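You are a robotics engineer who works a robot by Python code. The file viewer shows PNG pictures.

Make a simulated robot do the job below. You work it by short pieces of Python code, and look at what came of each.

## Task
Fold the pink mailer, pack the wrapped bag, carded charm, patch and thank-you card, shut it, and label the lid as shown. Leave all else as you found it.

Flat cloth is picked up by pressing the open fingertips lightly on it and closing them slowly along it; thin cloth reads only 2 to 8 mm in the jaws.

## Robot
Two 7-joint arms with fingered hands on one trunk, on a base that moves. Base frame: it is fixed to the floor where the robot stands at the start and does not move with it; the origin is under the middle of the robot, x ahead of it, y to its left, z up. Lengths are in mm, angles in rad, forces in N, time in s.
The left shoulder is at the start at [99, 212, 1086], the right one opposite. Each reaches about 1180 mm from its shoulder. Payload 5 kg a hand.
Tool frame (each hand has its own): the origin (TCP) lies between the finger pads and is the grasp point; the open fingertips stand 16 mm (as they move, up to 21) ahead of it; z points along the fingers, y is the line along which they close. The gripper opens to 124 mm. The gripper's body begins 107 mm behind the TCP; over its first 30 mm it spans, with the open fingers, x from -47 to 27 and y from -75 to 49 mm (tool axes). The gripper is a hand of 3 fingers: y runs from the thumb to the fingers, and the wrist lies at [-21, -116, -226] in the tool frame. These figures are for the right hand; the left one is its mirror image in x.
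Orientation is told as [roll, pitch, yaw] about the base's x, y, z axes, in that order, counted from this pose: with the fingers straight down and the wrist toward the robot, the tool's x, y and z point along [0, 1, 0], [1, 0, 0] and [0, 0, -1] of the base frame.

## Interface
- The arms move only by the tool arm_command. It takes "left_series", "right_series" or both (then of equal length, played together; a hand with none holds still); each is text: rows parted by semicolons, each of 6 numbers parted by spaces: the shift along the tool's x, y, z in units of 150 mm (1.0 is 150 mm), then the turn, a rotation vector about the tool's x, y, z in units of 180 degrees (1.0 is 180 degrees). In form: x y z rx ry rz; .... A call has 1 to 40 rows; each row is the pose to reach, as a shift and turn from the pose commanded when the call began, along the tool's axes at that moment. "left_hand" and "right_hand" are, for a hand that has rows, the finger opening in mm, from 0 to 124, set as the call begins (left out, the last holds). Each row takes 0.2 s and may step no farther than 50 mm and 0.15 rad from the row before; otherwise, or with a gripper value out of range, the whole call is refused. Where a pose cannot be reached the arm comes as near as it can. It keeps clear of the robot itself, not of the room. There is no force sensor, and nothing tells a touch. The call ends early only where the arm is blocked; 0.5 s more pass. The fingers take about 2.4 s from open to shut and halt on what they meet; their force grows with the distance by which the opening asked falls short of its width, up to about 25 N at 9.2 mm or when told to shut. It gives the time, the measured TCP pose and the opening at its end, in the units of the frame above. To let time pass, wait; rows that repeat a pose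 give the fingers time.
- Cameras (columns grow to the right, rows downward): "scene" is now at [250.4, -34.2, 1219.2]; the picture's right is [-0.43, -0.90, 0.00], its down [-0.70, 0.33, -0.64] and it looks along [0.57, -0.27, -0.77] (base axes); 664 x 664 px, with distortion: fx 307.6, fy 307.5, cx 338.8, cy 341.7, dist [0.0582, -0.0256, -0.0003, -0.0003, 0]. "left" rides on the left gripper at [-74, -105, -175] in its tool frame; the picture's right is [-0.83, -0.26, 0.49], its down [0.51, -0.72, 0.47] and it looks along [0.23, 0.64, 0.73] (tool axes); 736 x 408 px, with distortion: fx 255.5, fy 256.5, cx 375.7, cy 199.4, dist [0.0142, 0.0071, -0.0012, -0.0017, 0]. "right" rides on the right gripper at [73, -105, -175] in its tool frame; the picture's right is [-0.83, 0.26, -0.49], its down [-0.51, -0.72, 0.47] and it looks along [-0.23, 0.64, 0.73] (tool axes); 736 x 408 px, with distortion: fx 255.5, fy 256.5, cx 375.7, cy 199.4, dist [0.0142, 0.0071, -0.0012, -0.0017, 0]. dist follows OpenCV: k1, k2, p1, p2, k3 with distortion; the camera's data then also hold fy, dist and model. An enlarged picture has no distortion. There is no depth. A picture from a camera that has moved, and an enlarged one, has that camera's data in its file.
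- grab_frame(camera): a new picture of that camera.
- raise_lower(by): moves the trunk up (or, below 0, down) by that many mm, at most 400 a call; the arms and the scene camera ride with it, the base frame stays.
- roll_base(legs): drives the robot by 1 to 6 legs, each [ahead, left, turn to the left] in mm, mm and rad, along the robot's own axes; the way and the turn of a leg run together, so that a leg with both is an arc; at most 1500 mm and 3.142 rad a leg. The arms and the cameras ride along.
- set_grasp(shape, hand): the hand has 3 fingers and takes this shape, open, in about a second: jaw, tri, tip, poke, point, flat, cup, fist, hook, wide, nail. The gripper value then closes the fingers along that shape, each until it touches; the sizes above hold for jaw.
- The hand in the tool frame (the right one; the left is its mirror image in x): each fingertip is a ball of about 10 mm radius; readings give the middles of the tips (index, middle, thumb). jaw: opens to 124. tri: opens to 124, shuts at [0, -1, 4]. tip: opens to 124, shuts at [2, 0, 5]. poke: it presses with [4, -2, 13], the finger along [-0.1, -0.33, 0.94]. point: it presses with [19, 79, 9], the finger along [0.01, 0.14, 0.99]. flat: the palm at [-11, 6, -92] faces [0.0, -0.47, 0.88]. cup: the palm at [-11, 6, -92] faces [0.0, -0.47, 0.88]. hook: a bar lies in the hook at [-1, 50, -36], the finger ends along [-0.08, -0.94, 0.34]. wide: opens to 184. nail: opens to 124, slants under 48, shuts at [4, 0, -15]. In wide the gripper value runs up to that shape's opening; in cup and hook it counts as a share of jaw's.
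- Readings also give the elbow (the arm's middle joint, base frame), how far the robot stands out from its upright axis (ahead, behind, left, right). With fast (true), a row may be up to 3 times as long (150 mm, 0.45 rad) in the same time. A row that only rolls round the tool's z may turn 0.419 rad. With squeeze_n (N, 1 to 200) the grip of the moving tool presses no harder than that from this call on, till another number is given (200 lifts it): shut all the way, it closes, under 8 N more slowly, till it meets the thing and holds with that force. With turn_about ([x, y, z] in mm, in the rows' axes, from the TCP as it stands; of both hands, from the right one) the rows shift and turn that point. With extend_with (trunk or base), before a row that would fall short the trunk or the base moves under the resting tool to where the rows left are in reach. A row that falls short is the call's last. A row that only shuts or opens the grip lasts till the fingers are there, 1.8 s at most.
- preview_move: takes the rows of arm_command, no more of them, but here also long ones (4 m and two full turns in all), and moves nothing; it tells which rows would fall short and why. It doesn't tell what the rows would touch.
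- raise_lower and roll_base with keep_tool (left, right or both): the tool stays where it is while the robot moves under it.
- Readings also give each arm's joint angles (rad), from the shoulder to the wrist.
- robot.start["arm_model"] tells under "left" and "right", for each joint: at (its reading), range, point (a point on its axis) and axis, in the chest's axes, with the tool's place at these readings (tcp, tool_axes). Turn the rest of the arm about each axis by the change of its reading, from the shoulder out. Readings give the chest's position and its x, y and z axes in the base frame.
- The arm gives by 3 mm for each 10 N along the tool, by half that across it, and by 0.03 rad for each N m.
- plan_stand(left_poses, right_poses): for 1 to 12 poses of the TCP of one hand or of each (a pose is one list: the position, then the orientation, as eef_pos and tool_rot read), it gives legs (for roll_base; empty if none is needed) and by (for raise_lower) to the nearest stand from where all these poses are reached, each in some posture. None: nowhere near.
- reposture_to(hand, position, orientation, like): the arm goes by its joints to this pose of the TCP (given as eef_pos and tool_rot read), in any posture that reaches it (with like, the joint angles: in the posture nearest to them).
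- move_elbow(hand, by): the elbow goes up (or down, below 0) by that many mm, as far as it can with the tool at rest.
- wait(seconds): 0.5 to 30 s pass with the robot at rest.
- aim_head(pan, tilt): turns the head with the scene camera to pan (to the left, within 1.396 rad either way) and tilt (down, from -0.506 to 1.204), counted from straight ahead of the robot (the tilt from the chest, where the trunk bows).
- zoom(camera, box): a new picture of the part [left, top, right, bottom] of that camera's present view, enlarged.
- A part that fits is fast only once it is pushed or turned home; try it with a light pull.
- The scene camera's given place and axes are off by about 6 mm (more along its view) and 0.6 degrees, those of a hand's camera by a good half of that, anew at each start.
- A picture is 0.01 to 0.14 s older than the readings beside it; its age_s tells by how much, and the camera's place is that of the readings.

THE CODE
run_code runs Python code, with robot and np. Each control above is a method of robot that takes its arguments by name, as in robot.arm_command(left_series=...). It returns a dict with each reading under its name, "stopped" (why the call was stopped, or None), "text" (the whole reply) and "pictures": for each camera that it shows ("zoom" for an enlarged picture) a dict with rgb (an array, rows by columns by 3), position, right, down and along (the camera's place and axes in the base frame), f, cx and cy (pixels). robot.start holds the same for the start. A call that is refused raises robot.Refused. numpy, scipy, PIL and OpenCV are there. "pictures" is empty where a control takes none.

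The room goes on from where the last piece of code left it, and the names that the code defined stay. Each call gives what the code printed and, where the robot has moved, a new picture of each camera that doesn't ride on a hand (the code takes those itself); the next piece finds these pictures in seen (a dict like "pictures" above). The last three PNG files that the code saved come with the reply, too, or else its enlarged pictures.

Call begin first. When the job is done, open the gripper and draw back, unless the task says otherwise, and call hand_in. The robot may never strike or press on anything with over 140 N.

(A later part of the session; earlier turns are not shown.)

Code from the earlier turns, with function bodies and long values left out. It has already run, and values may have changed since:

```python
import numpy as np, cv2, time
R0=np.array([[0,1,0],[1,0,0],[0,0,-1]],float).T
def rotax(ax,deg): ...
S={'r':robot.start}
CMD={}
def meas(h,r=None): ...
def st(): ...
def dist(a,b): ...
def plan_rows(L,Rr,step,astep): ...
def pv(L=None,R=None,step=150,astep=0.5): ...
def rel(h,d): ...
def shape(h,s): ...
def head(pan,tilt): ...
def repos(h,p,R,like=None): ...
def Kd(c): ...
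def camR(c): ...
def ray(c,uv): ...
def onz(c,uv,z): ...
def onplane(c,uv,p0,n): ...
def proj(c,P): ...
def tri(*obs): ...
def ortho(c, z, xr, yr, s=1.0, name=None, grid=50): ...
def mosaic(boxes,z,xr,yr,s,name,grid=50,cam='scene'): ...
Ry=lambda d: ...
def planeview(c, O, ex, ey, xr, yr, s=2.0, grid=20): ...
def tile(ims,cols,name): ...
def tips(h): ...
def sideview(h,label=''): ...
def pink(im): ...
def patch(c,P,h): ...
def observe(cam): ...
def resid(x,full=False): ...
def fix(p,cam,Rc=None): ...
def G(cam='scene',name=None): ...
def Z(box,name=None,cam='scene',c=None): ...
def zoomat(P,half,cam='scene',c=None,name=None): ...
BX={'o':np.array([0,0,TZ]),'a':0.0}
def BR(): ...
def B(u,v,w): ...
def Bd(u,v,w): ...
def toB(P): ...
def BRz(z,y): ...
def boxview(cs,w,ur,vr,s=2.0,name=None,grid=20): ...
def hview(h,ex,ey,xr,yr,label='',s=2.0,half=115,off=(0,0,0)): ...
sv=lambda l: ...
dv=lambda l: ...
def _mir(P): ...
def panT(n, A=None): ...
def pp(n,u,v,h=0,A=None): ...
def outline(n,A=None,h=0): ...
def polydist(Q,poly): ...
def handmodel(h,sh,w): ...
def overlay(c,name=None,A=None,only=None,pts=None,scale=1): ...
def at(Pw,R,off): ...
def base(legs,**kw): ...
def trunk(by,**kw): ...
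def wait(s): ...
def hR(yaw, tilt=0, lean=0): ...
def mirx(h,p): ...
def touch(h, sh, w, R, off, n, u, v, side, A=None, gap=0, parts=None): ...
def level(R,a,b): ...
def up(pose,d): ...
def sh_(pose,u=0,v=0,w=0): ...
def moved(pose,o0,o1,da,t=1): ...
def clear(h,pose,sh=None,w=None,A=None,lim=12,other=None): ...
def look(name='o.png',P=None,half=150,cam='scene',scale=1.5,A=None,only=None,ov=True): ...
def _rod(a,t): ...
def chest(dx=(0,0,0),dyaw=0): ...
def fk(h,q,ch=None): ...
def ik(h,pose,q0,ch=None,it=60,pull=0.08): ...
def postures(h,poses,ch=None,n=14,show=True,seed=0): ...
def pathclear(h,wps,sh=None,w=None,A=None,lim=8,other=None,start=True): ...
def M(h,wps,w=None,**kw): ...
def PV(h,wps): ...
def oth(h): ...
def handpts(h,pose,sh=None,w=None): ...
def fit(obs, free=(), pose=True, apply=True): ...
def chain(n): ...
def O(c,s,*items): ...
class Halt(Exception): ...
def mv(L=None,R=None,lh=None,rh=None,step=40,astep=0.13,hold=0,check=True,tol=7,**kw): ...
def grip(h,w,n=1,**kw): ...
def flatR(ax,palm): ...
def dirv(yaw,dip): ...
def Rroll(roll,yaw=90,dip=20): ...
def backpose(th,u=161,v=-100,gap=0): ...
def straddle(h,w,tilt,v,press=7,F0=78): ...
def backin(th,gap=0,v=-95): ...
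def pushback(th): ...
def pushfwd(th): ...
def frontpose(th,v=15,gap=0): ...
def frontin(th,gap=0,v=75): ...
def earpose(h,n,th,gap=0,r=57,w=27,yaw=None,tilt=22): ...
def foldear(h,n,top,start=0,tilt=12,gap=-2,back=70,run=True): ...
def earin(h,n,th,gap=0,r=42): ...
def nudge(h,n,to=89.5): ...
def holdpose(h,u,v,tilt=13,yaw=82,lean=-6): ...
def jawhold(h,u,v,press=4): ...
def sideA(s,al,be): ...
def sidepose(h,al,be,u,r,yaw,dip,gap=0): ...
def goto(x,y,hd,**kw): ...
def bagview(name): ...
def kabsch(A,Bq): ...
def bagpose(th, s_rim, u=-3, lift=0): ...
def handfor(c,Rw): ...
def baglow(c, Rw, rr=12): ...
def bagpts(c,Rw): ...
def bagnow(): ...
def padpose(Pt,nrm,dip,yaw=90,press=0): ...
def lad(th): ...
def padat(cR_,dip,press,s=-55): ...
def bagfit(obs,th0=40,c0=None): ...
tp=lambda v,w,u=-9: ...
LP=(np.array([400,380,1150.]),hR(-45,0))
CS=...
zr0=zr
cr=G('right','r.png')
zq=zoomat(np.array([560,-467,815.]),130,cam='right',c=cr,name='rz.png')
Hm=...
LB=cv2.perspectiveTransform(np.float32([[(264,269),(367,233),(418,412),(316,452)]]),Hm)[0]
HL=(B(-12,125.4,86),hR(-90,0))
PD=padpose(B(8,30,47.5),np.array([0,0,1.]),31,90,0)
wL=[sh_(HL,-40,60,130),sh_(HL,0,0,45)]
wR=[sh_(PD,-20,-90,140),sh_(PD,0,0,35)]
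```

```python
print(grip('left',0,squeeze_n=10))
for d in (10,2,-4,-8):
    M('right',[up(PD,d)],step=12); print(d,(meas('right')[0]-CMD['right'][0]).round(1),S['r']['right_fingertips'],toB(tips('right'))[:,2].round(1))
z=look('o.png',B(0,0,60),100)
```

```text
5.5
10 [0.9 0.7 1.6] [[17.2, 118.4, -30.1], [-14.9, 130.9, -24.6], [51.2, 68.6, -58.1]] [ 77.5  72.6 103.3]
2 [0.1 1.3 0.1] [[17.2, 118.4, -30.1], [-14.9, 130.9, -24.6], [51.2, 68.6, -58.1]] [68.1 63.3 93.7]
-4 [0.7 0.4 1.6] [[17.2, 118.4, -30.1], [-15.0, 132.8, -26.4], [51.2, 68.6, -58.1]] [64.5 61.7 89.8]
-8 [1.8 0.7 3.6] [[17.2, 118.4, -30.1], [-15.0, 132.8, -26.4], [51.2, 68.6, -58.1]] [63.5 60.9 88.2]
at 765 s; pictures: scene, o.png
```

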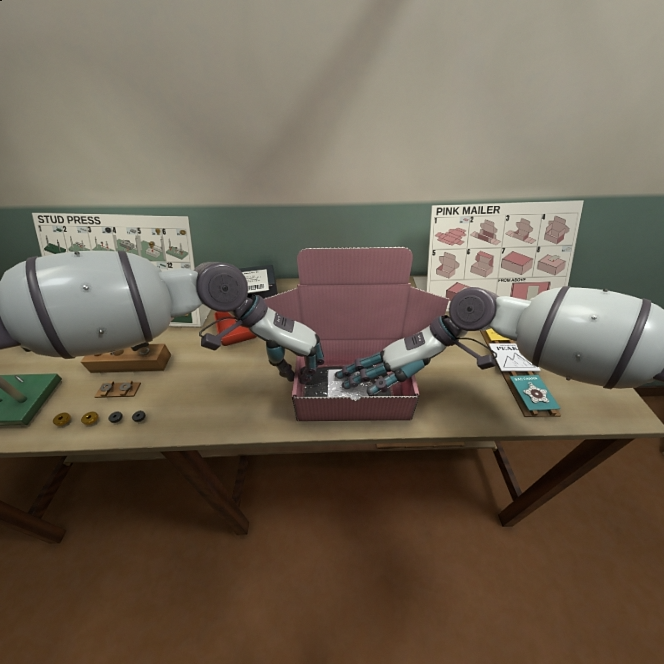

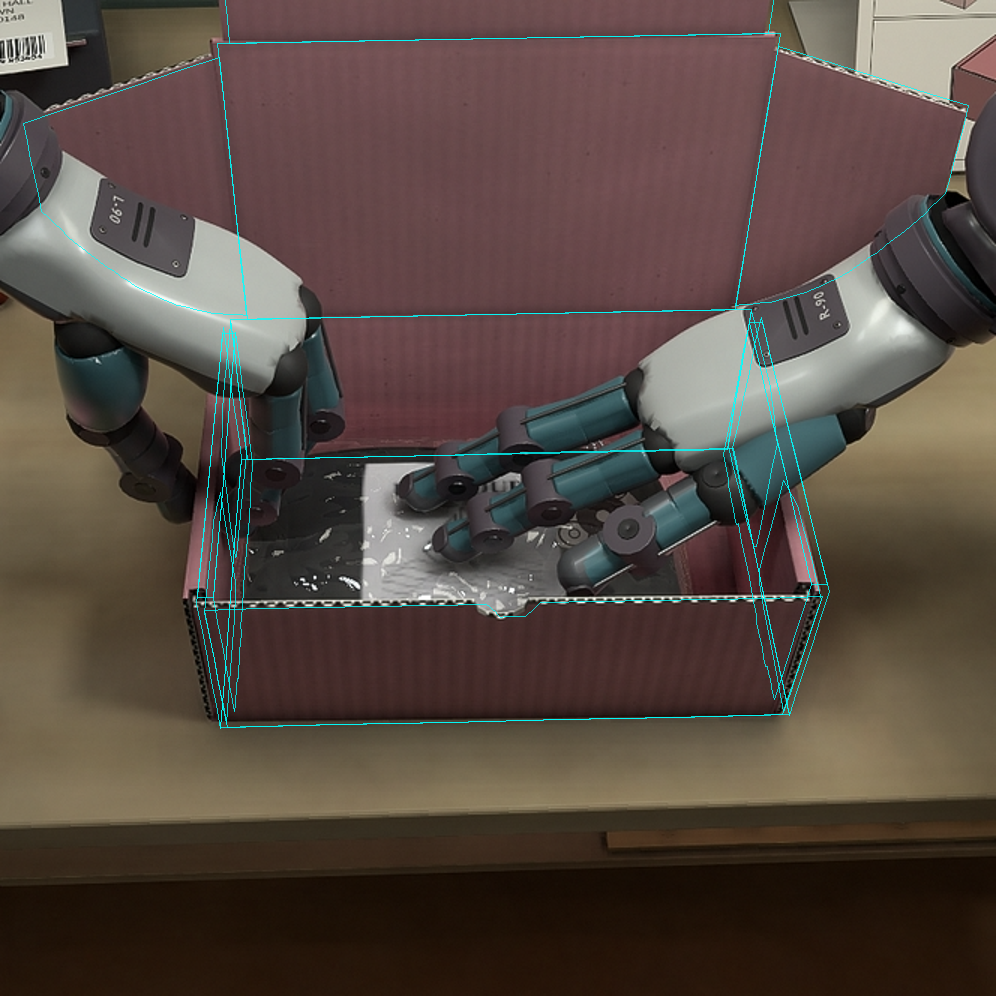

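```python
BX['o']=BX['o']+Bd(0,4,0)
P0=up(PD,-7)
M('right',[P0,sh_(P0,17,-14,0)],step=4); print((meas('right')[0]-CMD['right'][0]).round(1),S['r']['right_fingertips'])
M('right',[up(CMD['right'],20)],step=10)
z=look('o.png',B(0,0,60),100)
cl=G('left'); zl=zoomat(B(-50,60,50),130,cam='left',c=cl,name='l.png')
cr=G('right'); zq=zoomat(B(-40,-70,50),130,cam='right',c=cr,name='r.png')
```

```text
[-1.4  1.5  6. ] [[17.2, 118.4, -30.1], [-14.8, 130.7, -23.9], [51.2, 68.6, -58.1]]
at 767 s; pictures: scene, o.png, l.png, r.png
```

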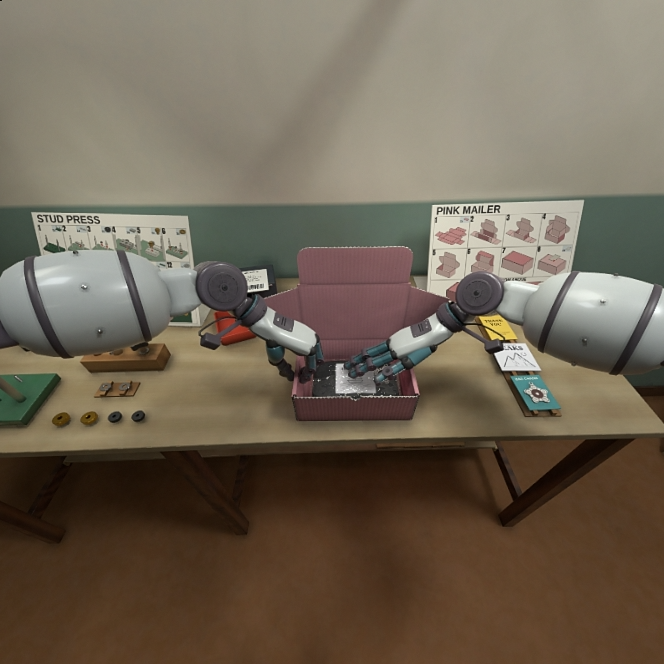

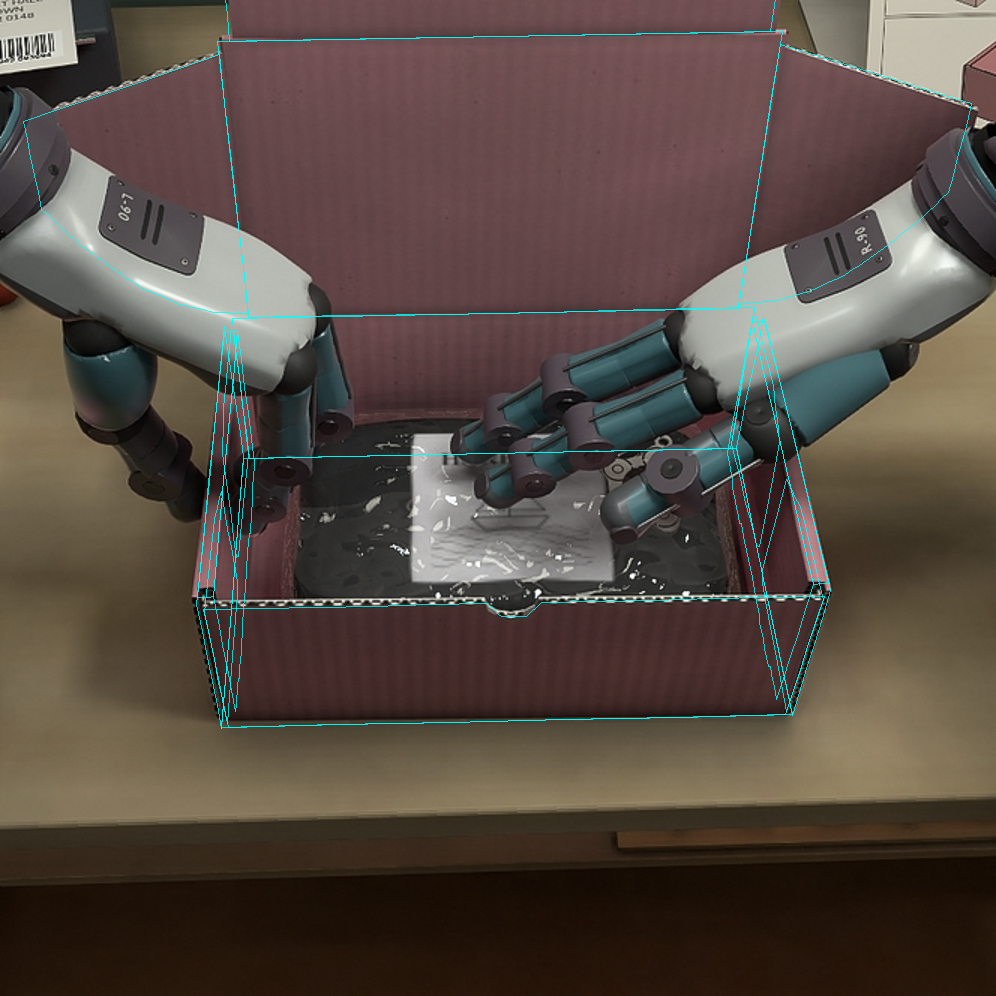

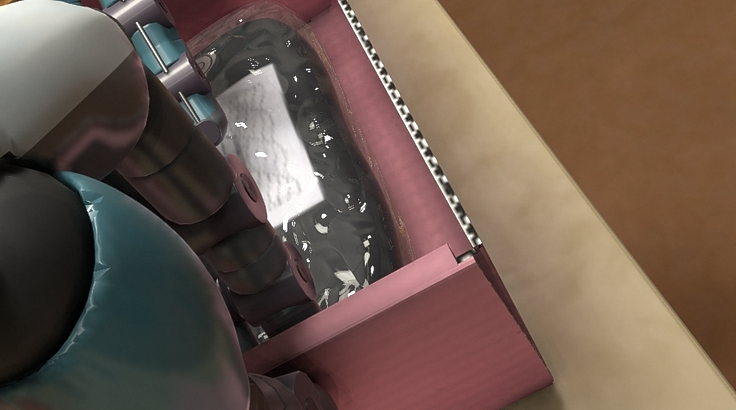

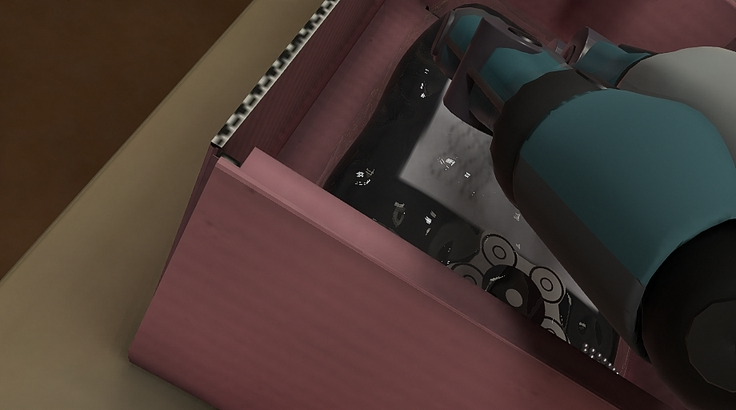

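```python
cN,RN=bagfit([(z,1.5,0,412,434),(z,1.5,1,411,582),(z,1.5,2,613,579)],th0=0,c0=B(8,0,25.3)); print(toB(cN)); print(toB(bagpts(cN,RN))[4:].round(1))
M('right',[sh_(CMD['right'],-5,-20,60),sh_(CMD['right'],-30,-120,130)])
z=look('o.png',B(0,0,60),80)
```

```text
[ 0.9 -3.   0.5 -0.9 -0.4] 0.2
[ 8.945 -3.035 25.824]
[[  72.3 -108.    26.6]
 [ -57.7 -106.    26.6]
 [  75.6   99.9   25.1]
 [ -54.4  102.    25.1]]
at 769 s; pictures: scene, o.png
```

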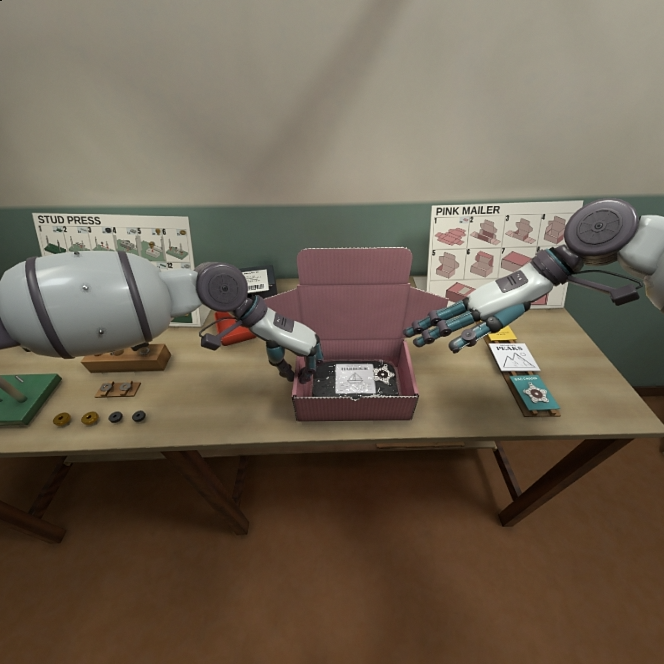

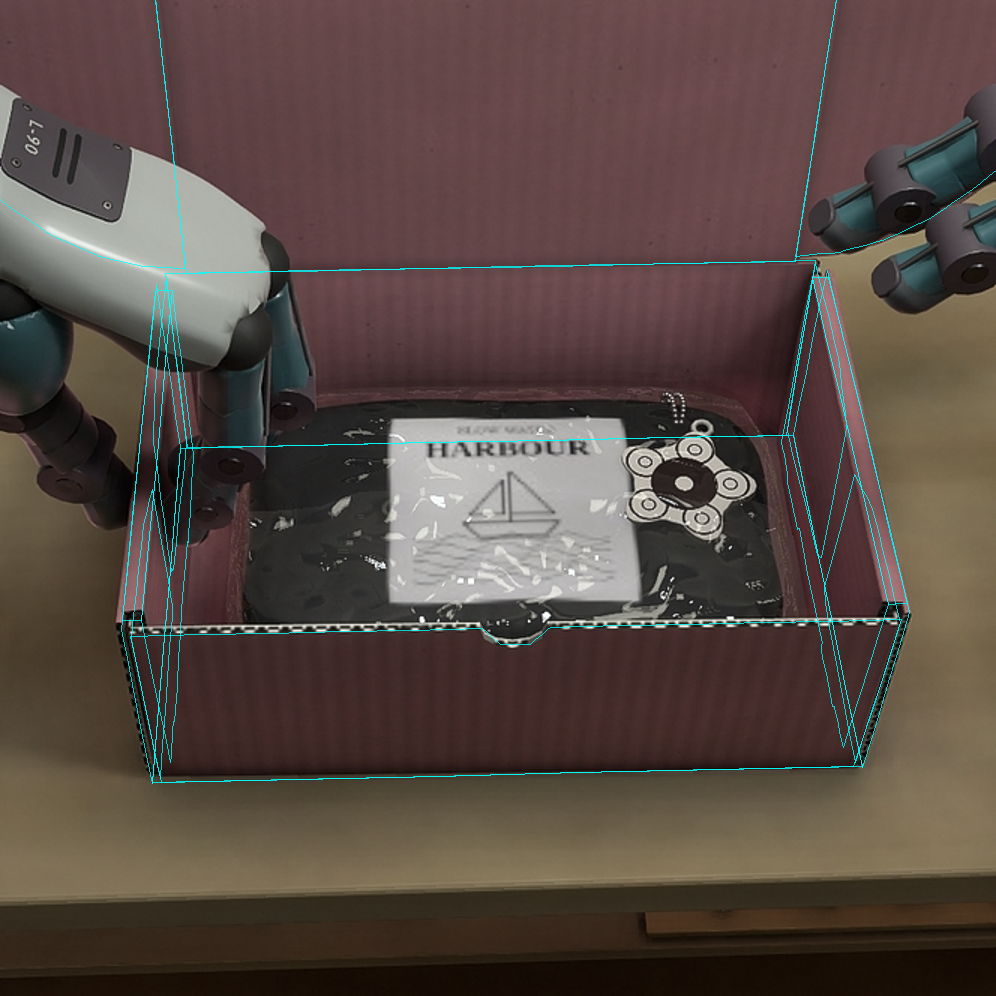

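```python
P1=padpose(B(20,15,50.5),np.array([0,0,1.]),32,90,0)
print(clear('right',up(P1,-6),lim=8))
M('right',[sh_(P1,0,-30,50),up(P1,8)]); M('right',[up(P1,-6)],step=7); M('right',[sh_(P1,0,3.5,-6)],hold=1); M('right',[up(CMD['right'],15)],step=8)
M('right',[sh_(CMD['right'],-5,-20,60),sh_(CMD['right'],-30,-150,150)])
grip('left',36); M('left',[up(CMD['left'],50)],step=20); M('left',[sh_(CMD['left'],-40,100,90)])
z=look('o.png',B(0,0,60),80)
```

```text
{}
at 779 s; pictures: scene, o.png
```

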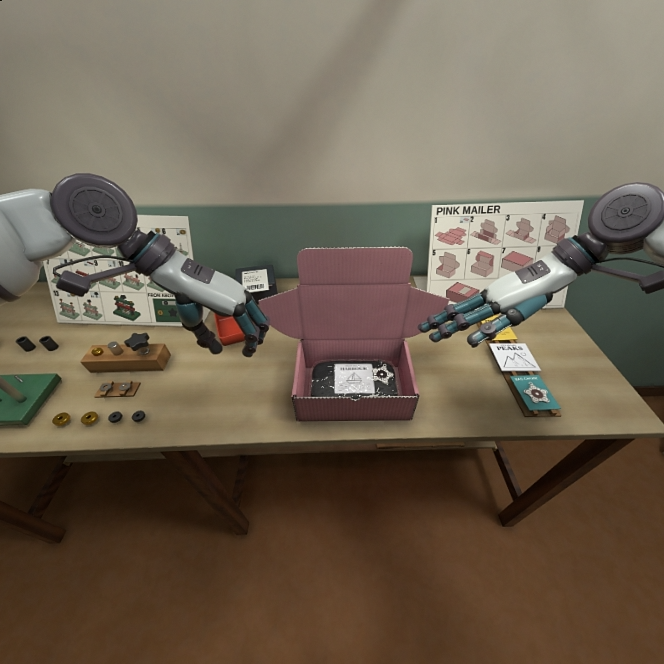

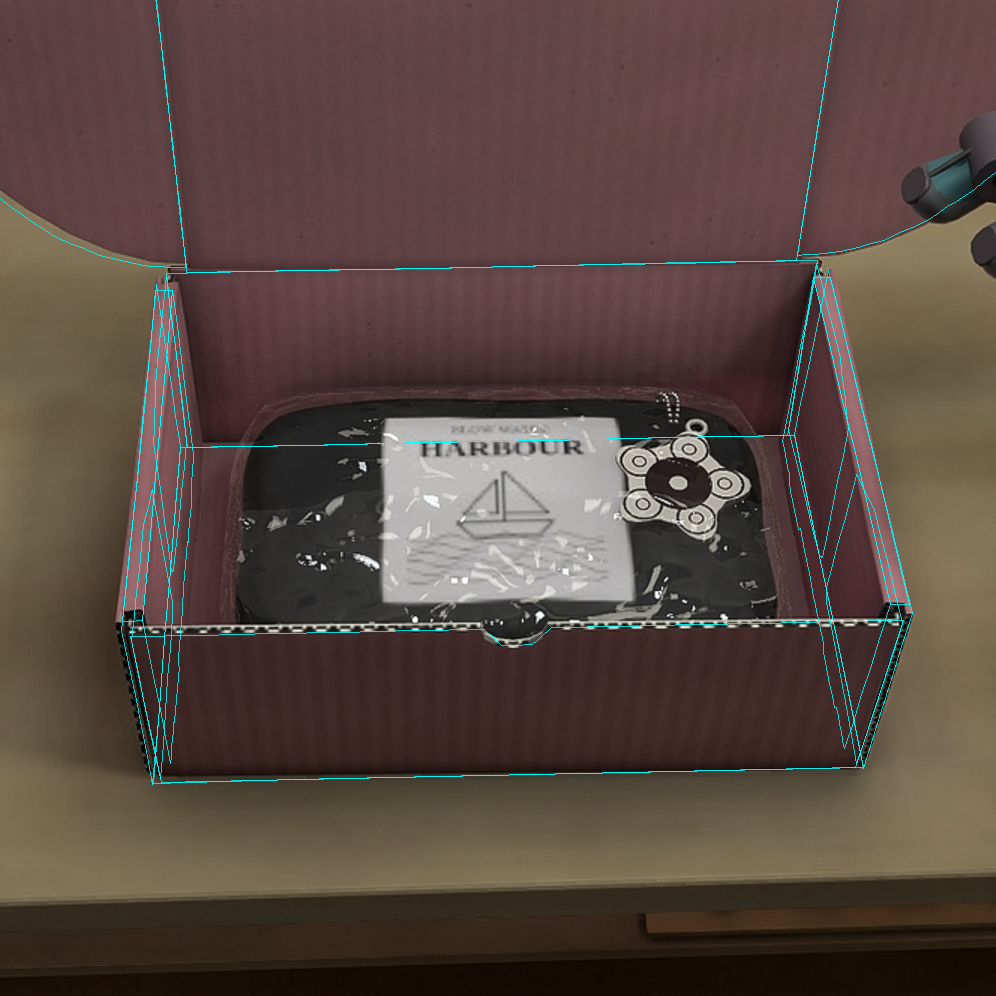

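```python
def settle(h,T,n=3,tol=0.8,w=None):
    for k in range(n):
        e=meas(h)[0]-T[0]
        if np.abs(e).max()<tol: break
        M(h,[(CMD[h][0]-np.clip(e,-4,4),T[1])],w,hold=1)
    return (meas(h)[0]-T[0]).round(1)
Wy=lambda a: rotax([0,0,1],a)@R0
shape('right','jaw')
GC=(np.array([550,-466.7,819.3]),Wy(93.2))
M('right',[up(GC,140),up(GC,40)],90); M('right',[up(GC,8)],step=12); print(settle('right',up(GC,8)))
print(S['r']['right_fingertips'],tips('right').round(1))
head(-0.6,0.85)
cr=G('right'); zq=zoomat(GC[0],100,cam='right',c=cr,name='r.png'); zs=zoomat(GC[0],45,name='z.png')
```

```text
[-0.7  0.2  0.7]
[[9.7, 54.8, 5.3], [-15.4, 54.3, 4.5], [0.3, -54.4, 5.1]] [[ 536.5 -412.4  822.4]
 [ 561.5 -411.4  823.3]
 [ 552.2 -520.8  823.1]]
at 785 s; pictures: scene, r.png, z.png
```

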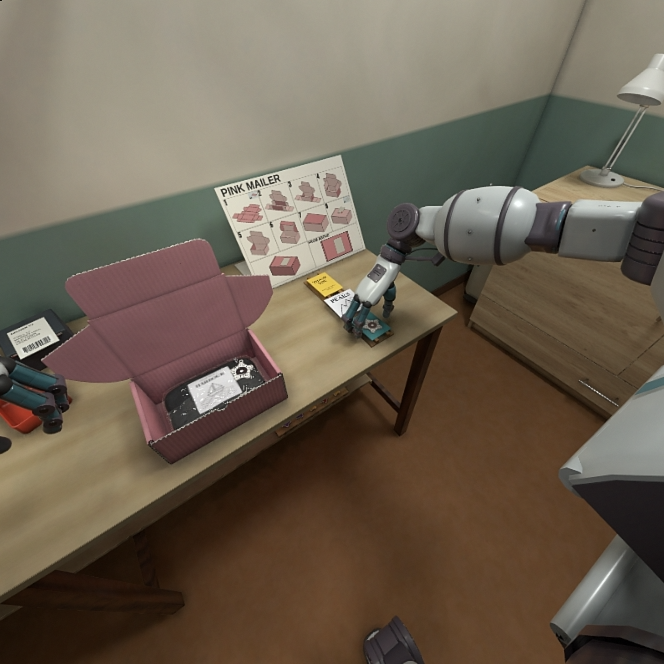

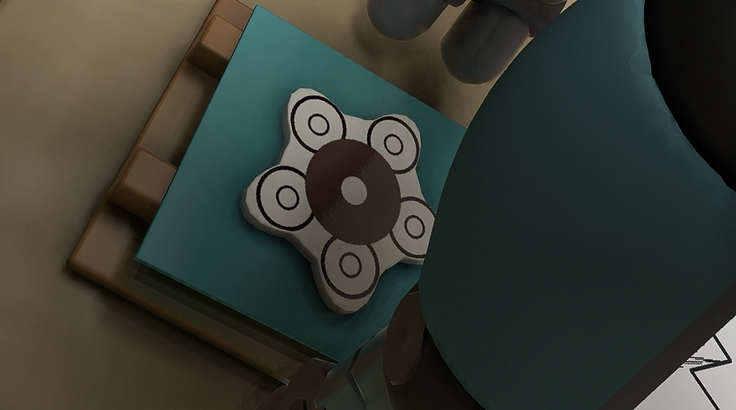

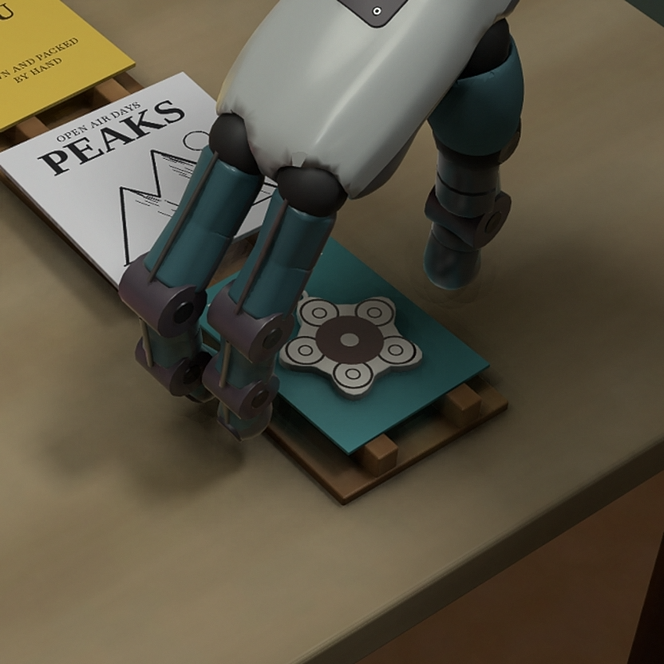

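```python
M('right',[up(CMD['right'],-8)],step=4,hold=1); print((meas('right')[0]-GC[0]).round(1),tips('right').round(1))
print(grip('right',0,squeeze_n=6)); print((meas('right')[0]-GC[0]).round(1),tips('right').round(1))
z1=zoomat(GC[0],45)
M('right',[up(CMD['right'],24)],step=6); print(S['r']['right_width'])
cr=G('right'); zq=zoomat(GC[0]+[0,0,24],100,cam='right',c=cr,name='r.png'); zs=zoomat(GC[0],45); tile([z1['rgb'],zs['rgb']],2,'z.png')
```

```text
[-1.5  0.3  3. ] [[ 535.6 -412.3  816.8]
 [ 560.7 -411.3  817.6]
 [ 551.4 -520.7  817.4]]
66.1
[-1.8  0.1  2.8] [[ 536.5 -426.9  817.1]
 [ 561.  -424.6  817.3]
 [ 551.1 -512.3  818.9]]
65.9
at 789 s; pictures: scene, r.png, z.png
```

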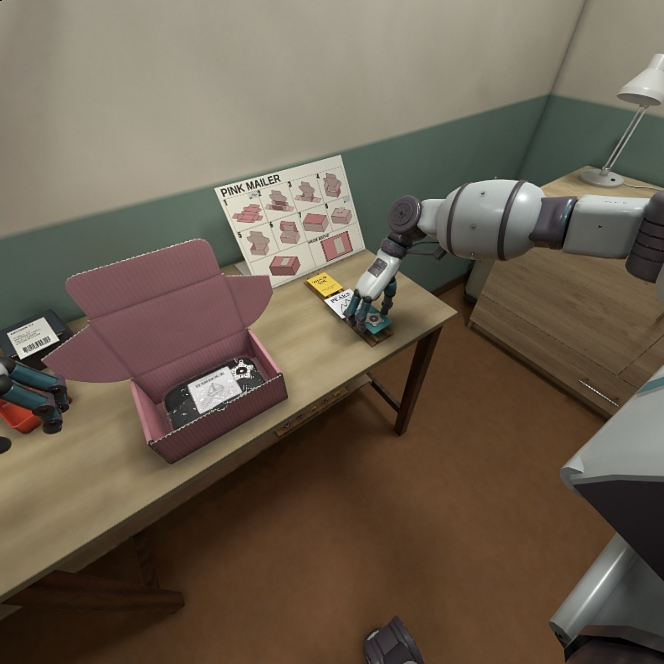

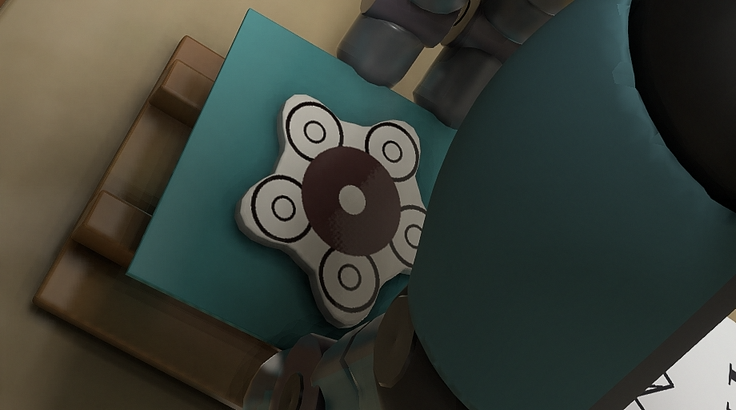

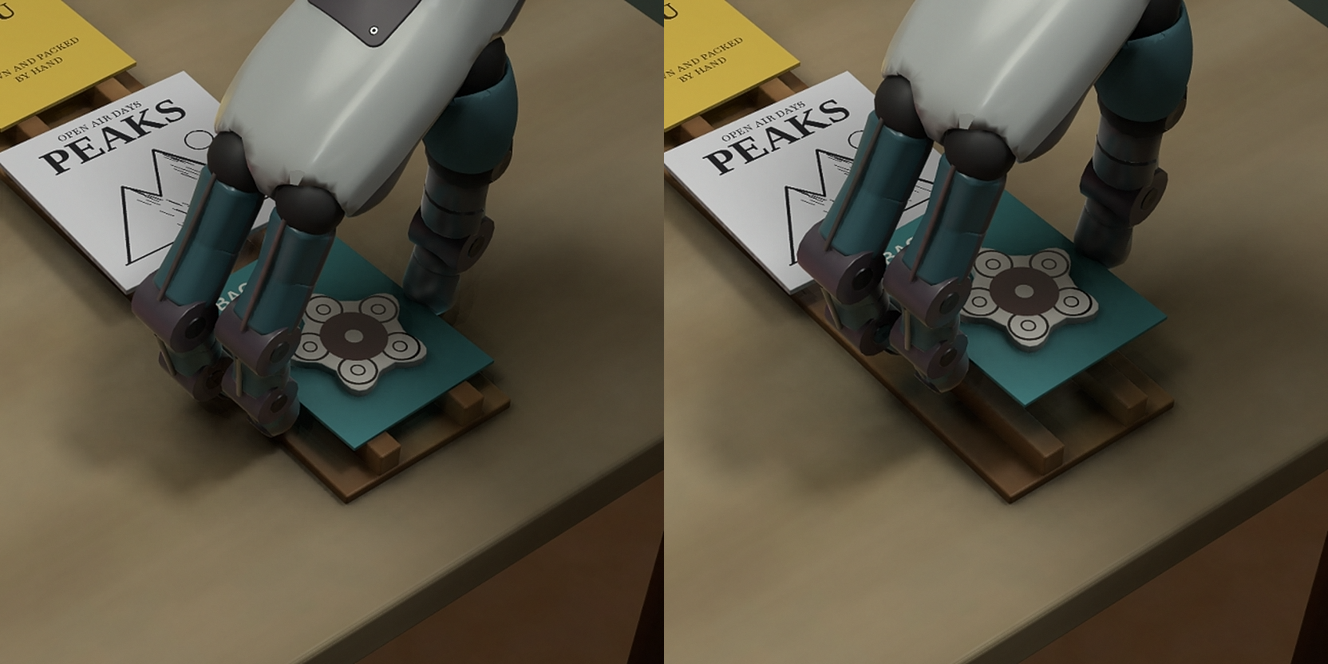

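```python
PC=(B(3,37,70.5),hR(90,0))
print(clear('right',PC,'jaw',78,lim=12))
wps=[up(CMD['right'],60),(np.array([535,-380,965.]),hR(90,0)),sh_(PC,-8,0,95),up(PC,55)]
print(pathclear('right',wps,lim=15,other=oth('left')),PV('right',wps+[PC]))
M('left',[LP])
M('right',wps,step=25); head(0,0.85); st()
z=look('o.png',B(0,0,70),90)
```

```text
{'sL': (9.3, 'middle'), 'iL': (9.3, 'middle')}
{} every row is in reach
left p [ 399.4  381.8 1149.6] z [ 0. -0. -1.] y [ 0.72 -0.7   0.  ] w 33.5 jaw err [-0.6  1.8 -0.4] 0.1 elb [ -52.  676. 1271.] q [ 2.14  1.74 -1.44  2.27  1.87 -1.16 -0.23]
right p [570.4  -8.5 923.5] z [ 0.  0. -1.] y [-0.01  1.    0.  ] w 64.5 jaw err [ 1.1 -0.2 -0.5] 0.1 elb [ 364. -498. 1174.] q [ 1.74  0.68 -1.5   1.8   1.7  -0.96 -0.58]
clock 798.5 base [-77.4, -10.8, -0.008] trunk [-463.0, 100.0]
at 798 s; pictures: scene, o.png
```

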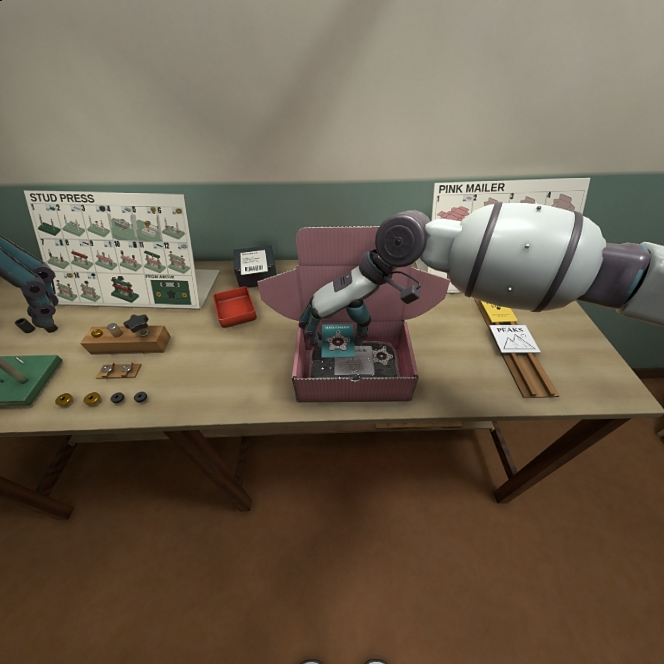

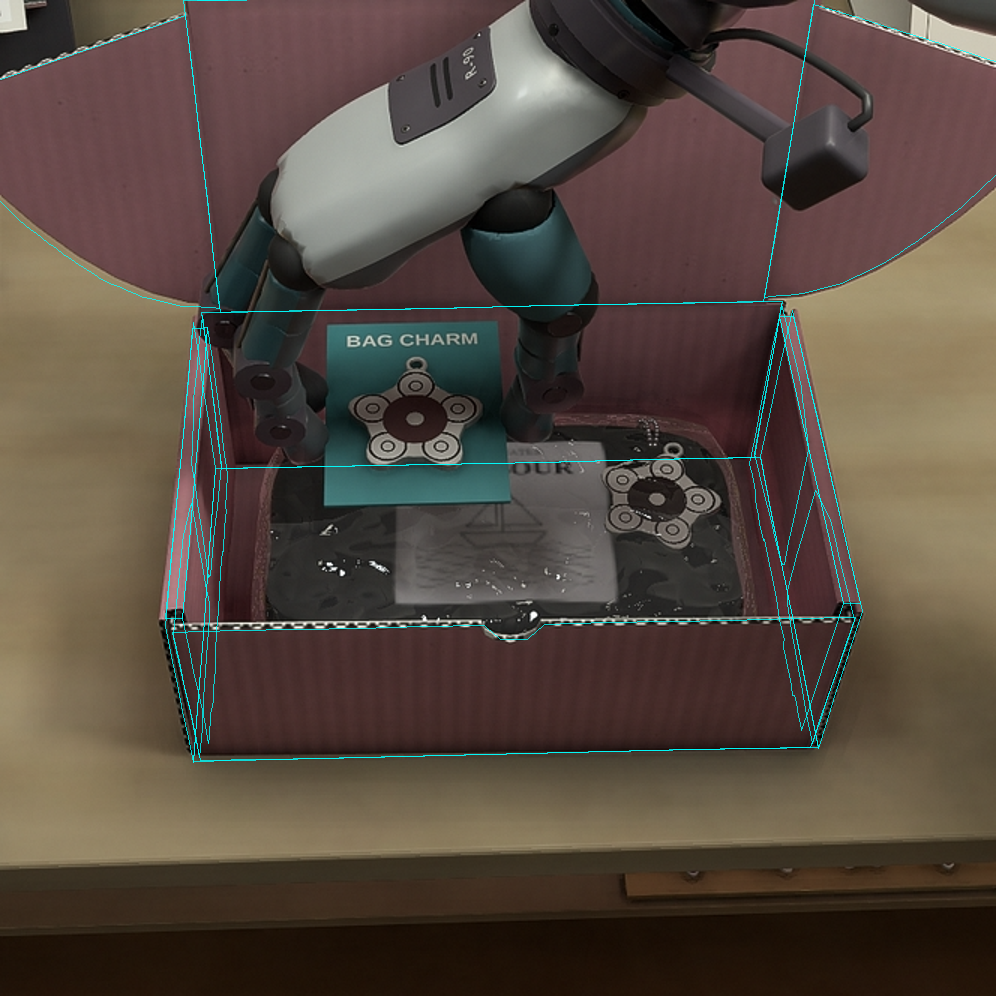

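```python
PC=(B(3,41,69),hR(90,0))
M('right',[up(PC,15)],step=15); M('right',[PC],step=5); print((meas('right')[0]-PC[0]).round(1),S['r']['right_width'])
print(grip('right',76))
z1=look(None,B(0,0,70),90,ov=False)
M('right',[up(PC,30)],step=10); M('right',[sh_(PC,-10,-10,90),sh_(PC,-30,-200,110)])
z=look(None,B(0,0,70),90,ov=False); tile([z1['rgb'],z['rgb']],2,'z.png')
```

```text
[-1.2 -0.1  1.3] 64.5
76.2
at 805 s; pictures: scene, z.png
```

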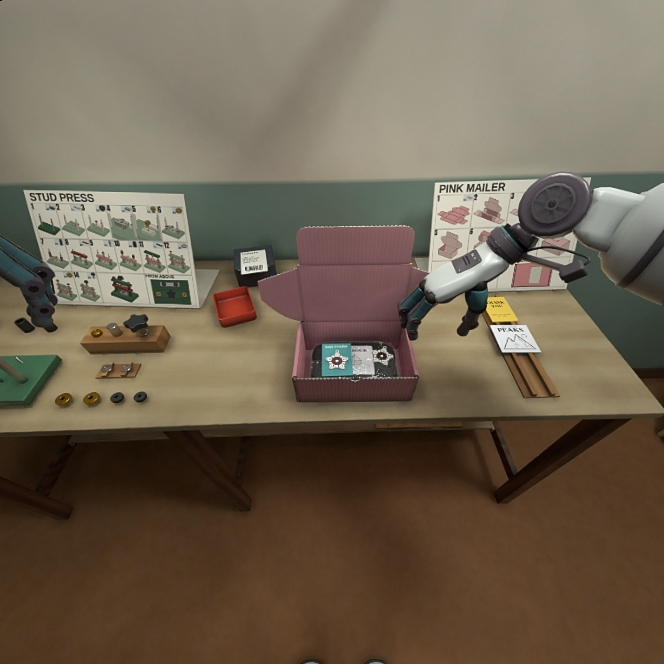

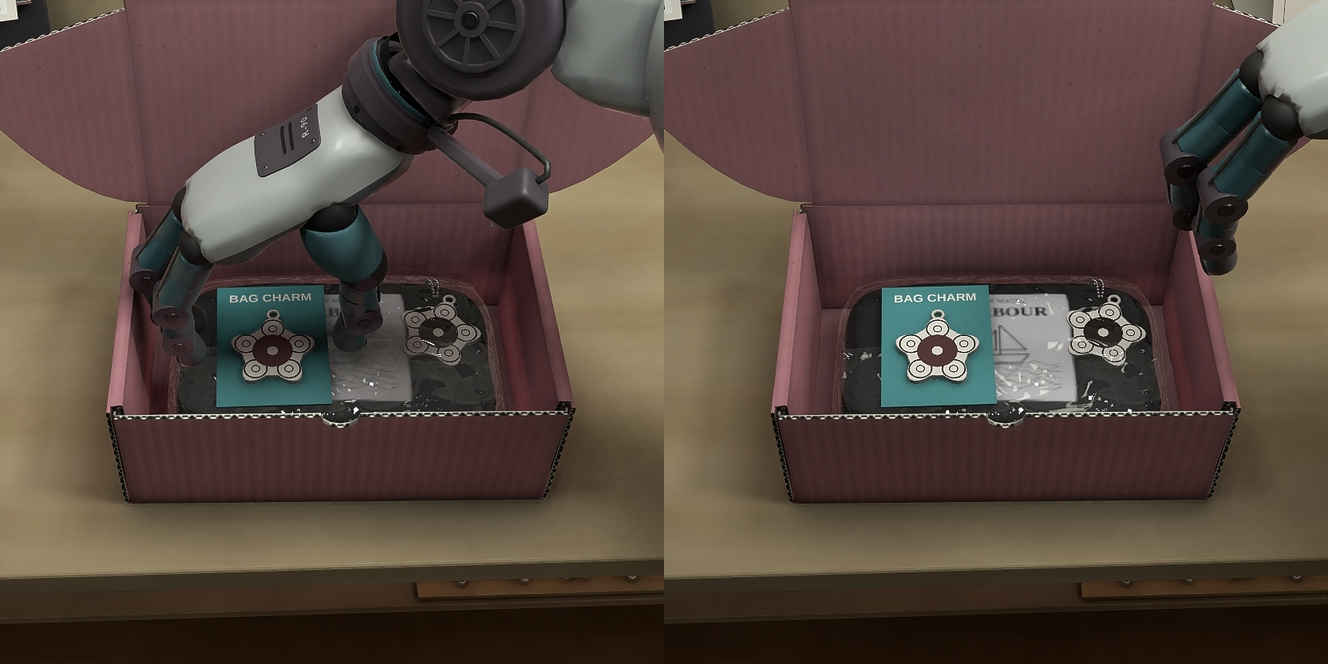

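```python
Q=np.array([onz(zr0,p,816.3) for p in CS['pa']]); print(Q.mean(0))
GP=(np.array([661.5,-465.3,819.0]),Wy(88.4))
print(PV('right',[up(GP,120),GP]))
M('right',[up(GP,120),up(GP,40)],114); M('right',[up(GP,8)],step=12); print(settle('right',up(GP,8)))
print(S['r']['right_fingertips'],tips('right').round(1))
head(-0.55,0.8)
cr=G('right'); zq=zoomat(GP[0],110,cam='right',c=cr,name='r.png'); zs=zoomat(GP[0],45,name='z.png')
```

```text
[ 664.026 -465.286  816.3  ]
every row is in reach
[0.6 0.3 1.3]
[[8.2, 65.6, 4.5], [-16.0, 66.8, 5.1], [0.2, -67.7, 3.0]] [[ 655.6 -399.2  823.5]
 [ 679.8 -398.7  822.8]
 [ 660.1 -532.7  825.6]]
at 811 s; pictures: scene, r.png, z.png
```

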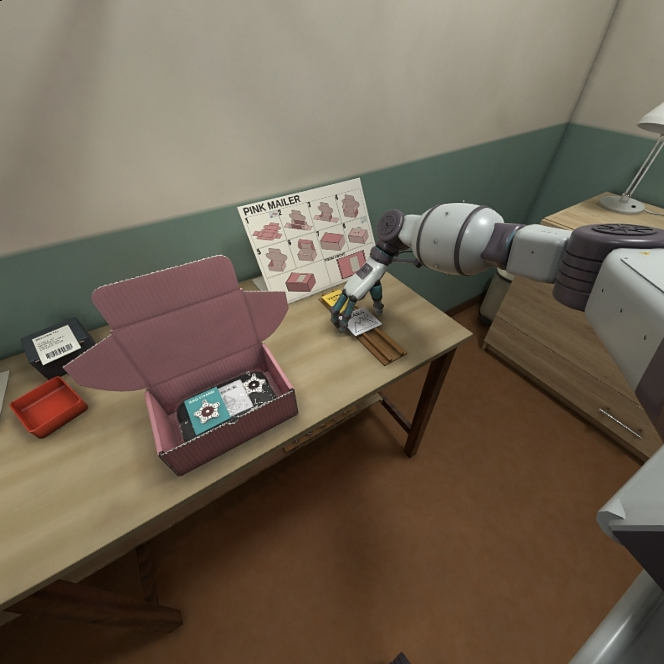

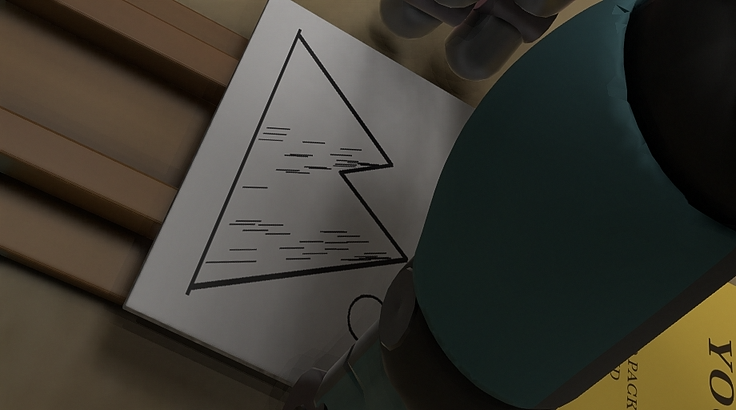

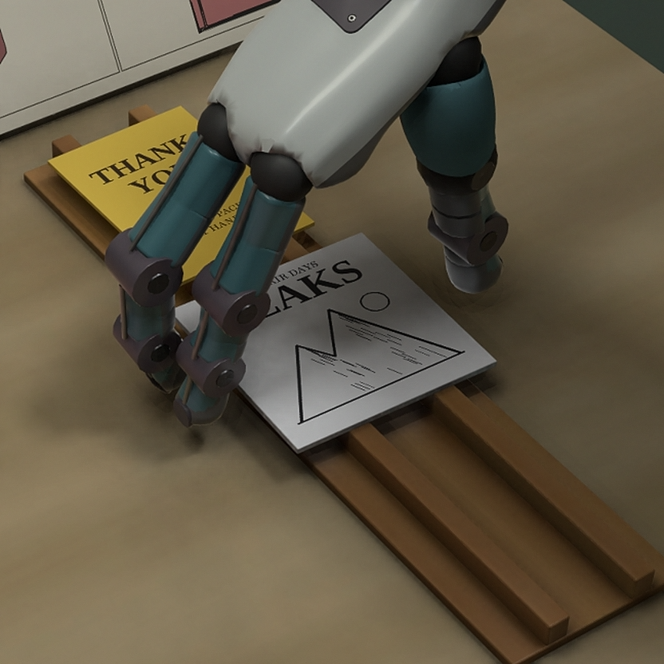

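```python
M('right',[up(CMD['right'],-10)],step=4,hold=1); print((meas('right')[0]-GP[0]).round(1),tips('right').round(1))
print(grip('right',0,squeeze_n=6)); print((meas('right')[0]-GP[0]).round(1),tips('right').round(1))
z1=zoomat(GP[0],45)
M('right',[up(CMD['right'],26)],step=6); print(S['r']['right_width'])
cr=G('right'); zq=zoomat(GP[0]+[0,0,24],110,cam='right',c=cr,name='r.png'); zs=zoomat(GP[0],45); tile([z1['rgb'],zs['rgb']],2,'z.png')
```

```text
[ 0.4 -1.2 -1.4] [[ 655.4 -400.7  812.8]
 [ 679.6 -400.2  812.1]
 [ 659.9 -534.2  814.9]]
84.7
[ 0.2 -0.9 -1.4] [[ 653.9 -412.9  812.1]
 [ 677.2 -414.3  813.3]
 [ 660.6 -520.4  814.7]]
87.9
at 816 s; pictures: scene, r.png, z.png
```

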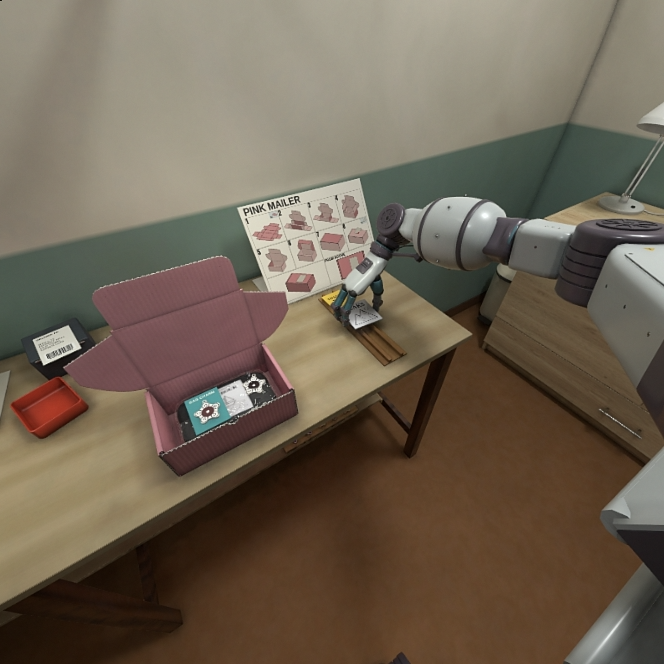

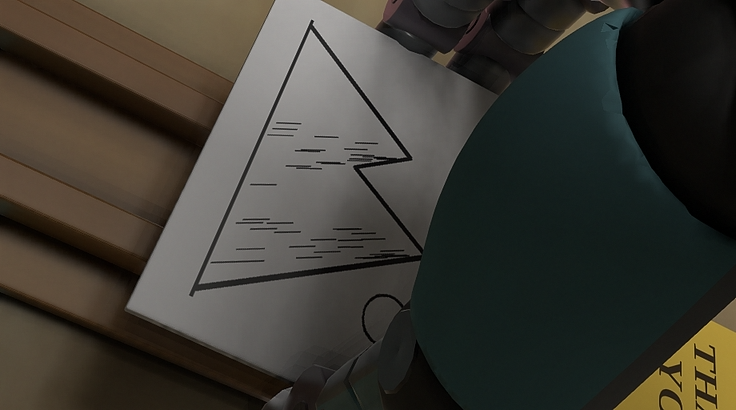

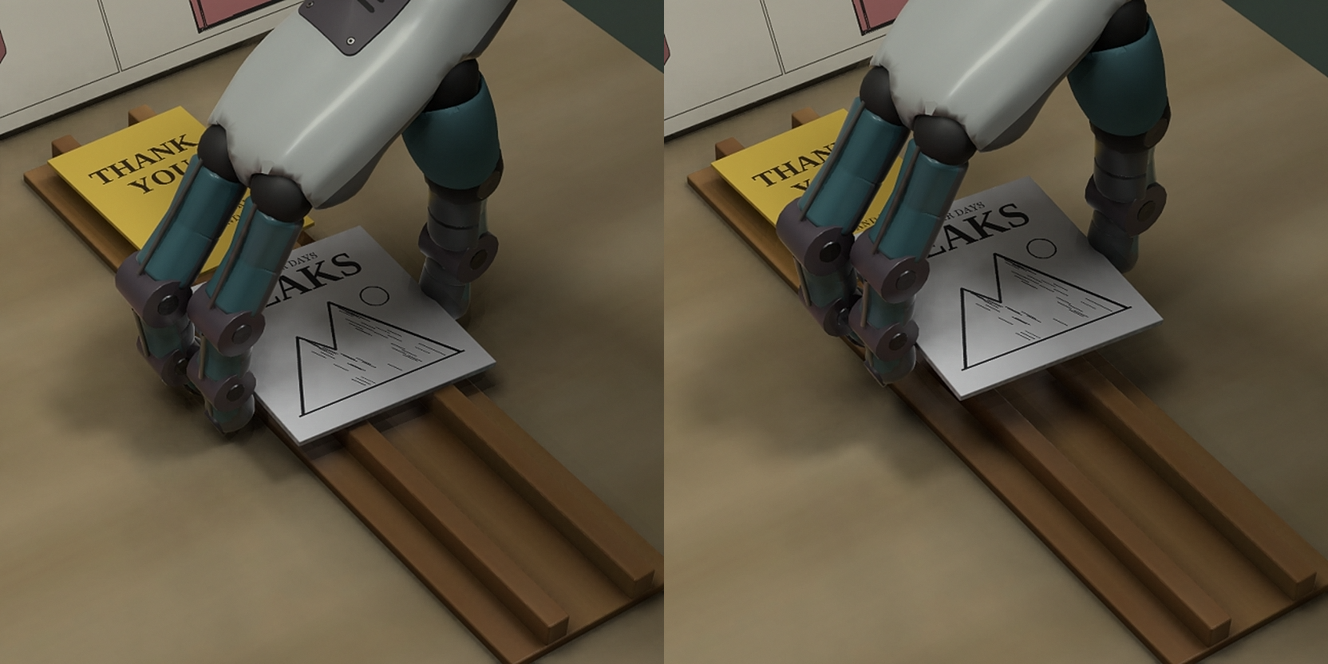

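```python
PP=(B(5,-41,74),hR(90,0))
print(clear('right',PP,'jaw',104,lim=12))
wps=[(CMD['right'][0]+[-30,0,70],CMD['right'][1]),(np.array([560,-380,965.]),hR(90,0)),sh_(PP,-8,0,85),up(PP,50)]
print(pathclear('right',wps,lim=15,other=oth('left')),PV('right',wps+[PP]))
M('right',wps,step=25); head(0,0.85); print(S['r']['right_width'])
M('right',[up(PP,8)],step=12)
z=look('o.png',B(0,0,70),90)
cr=G('right'); zq=zoomat(PP[0],130,cam='right',c=cr,name='r.png')
```

```text
{'eBR': (9.5, 'thumb'), 'oR': (11.2, 'thumb'), 'sR': (6.2, 'thumb'), 'iR': (4.9, 'thumb')}
{} every row is in reach
86.9
at 823 s; pictures: scene, o.png, r.png
```

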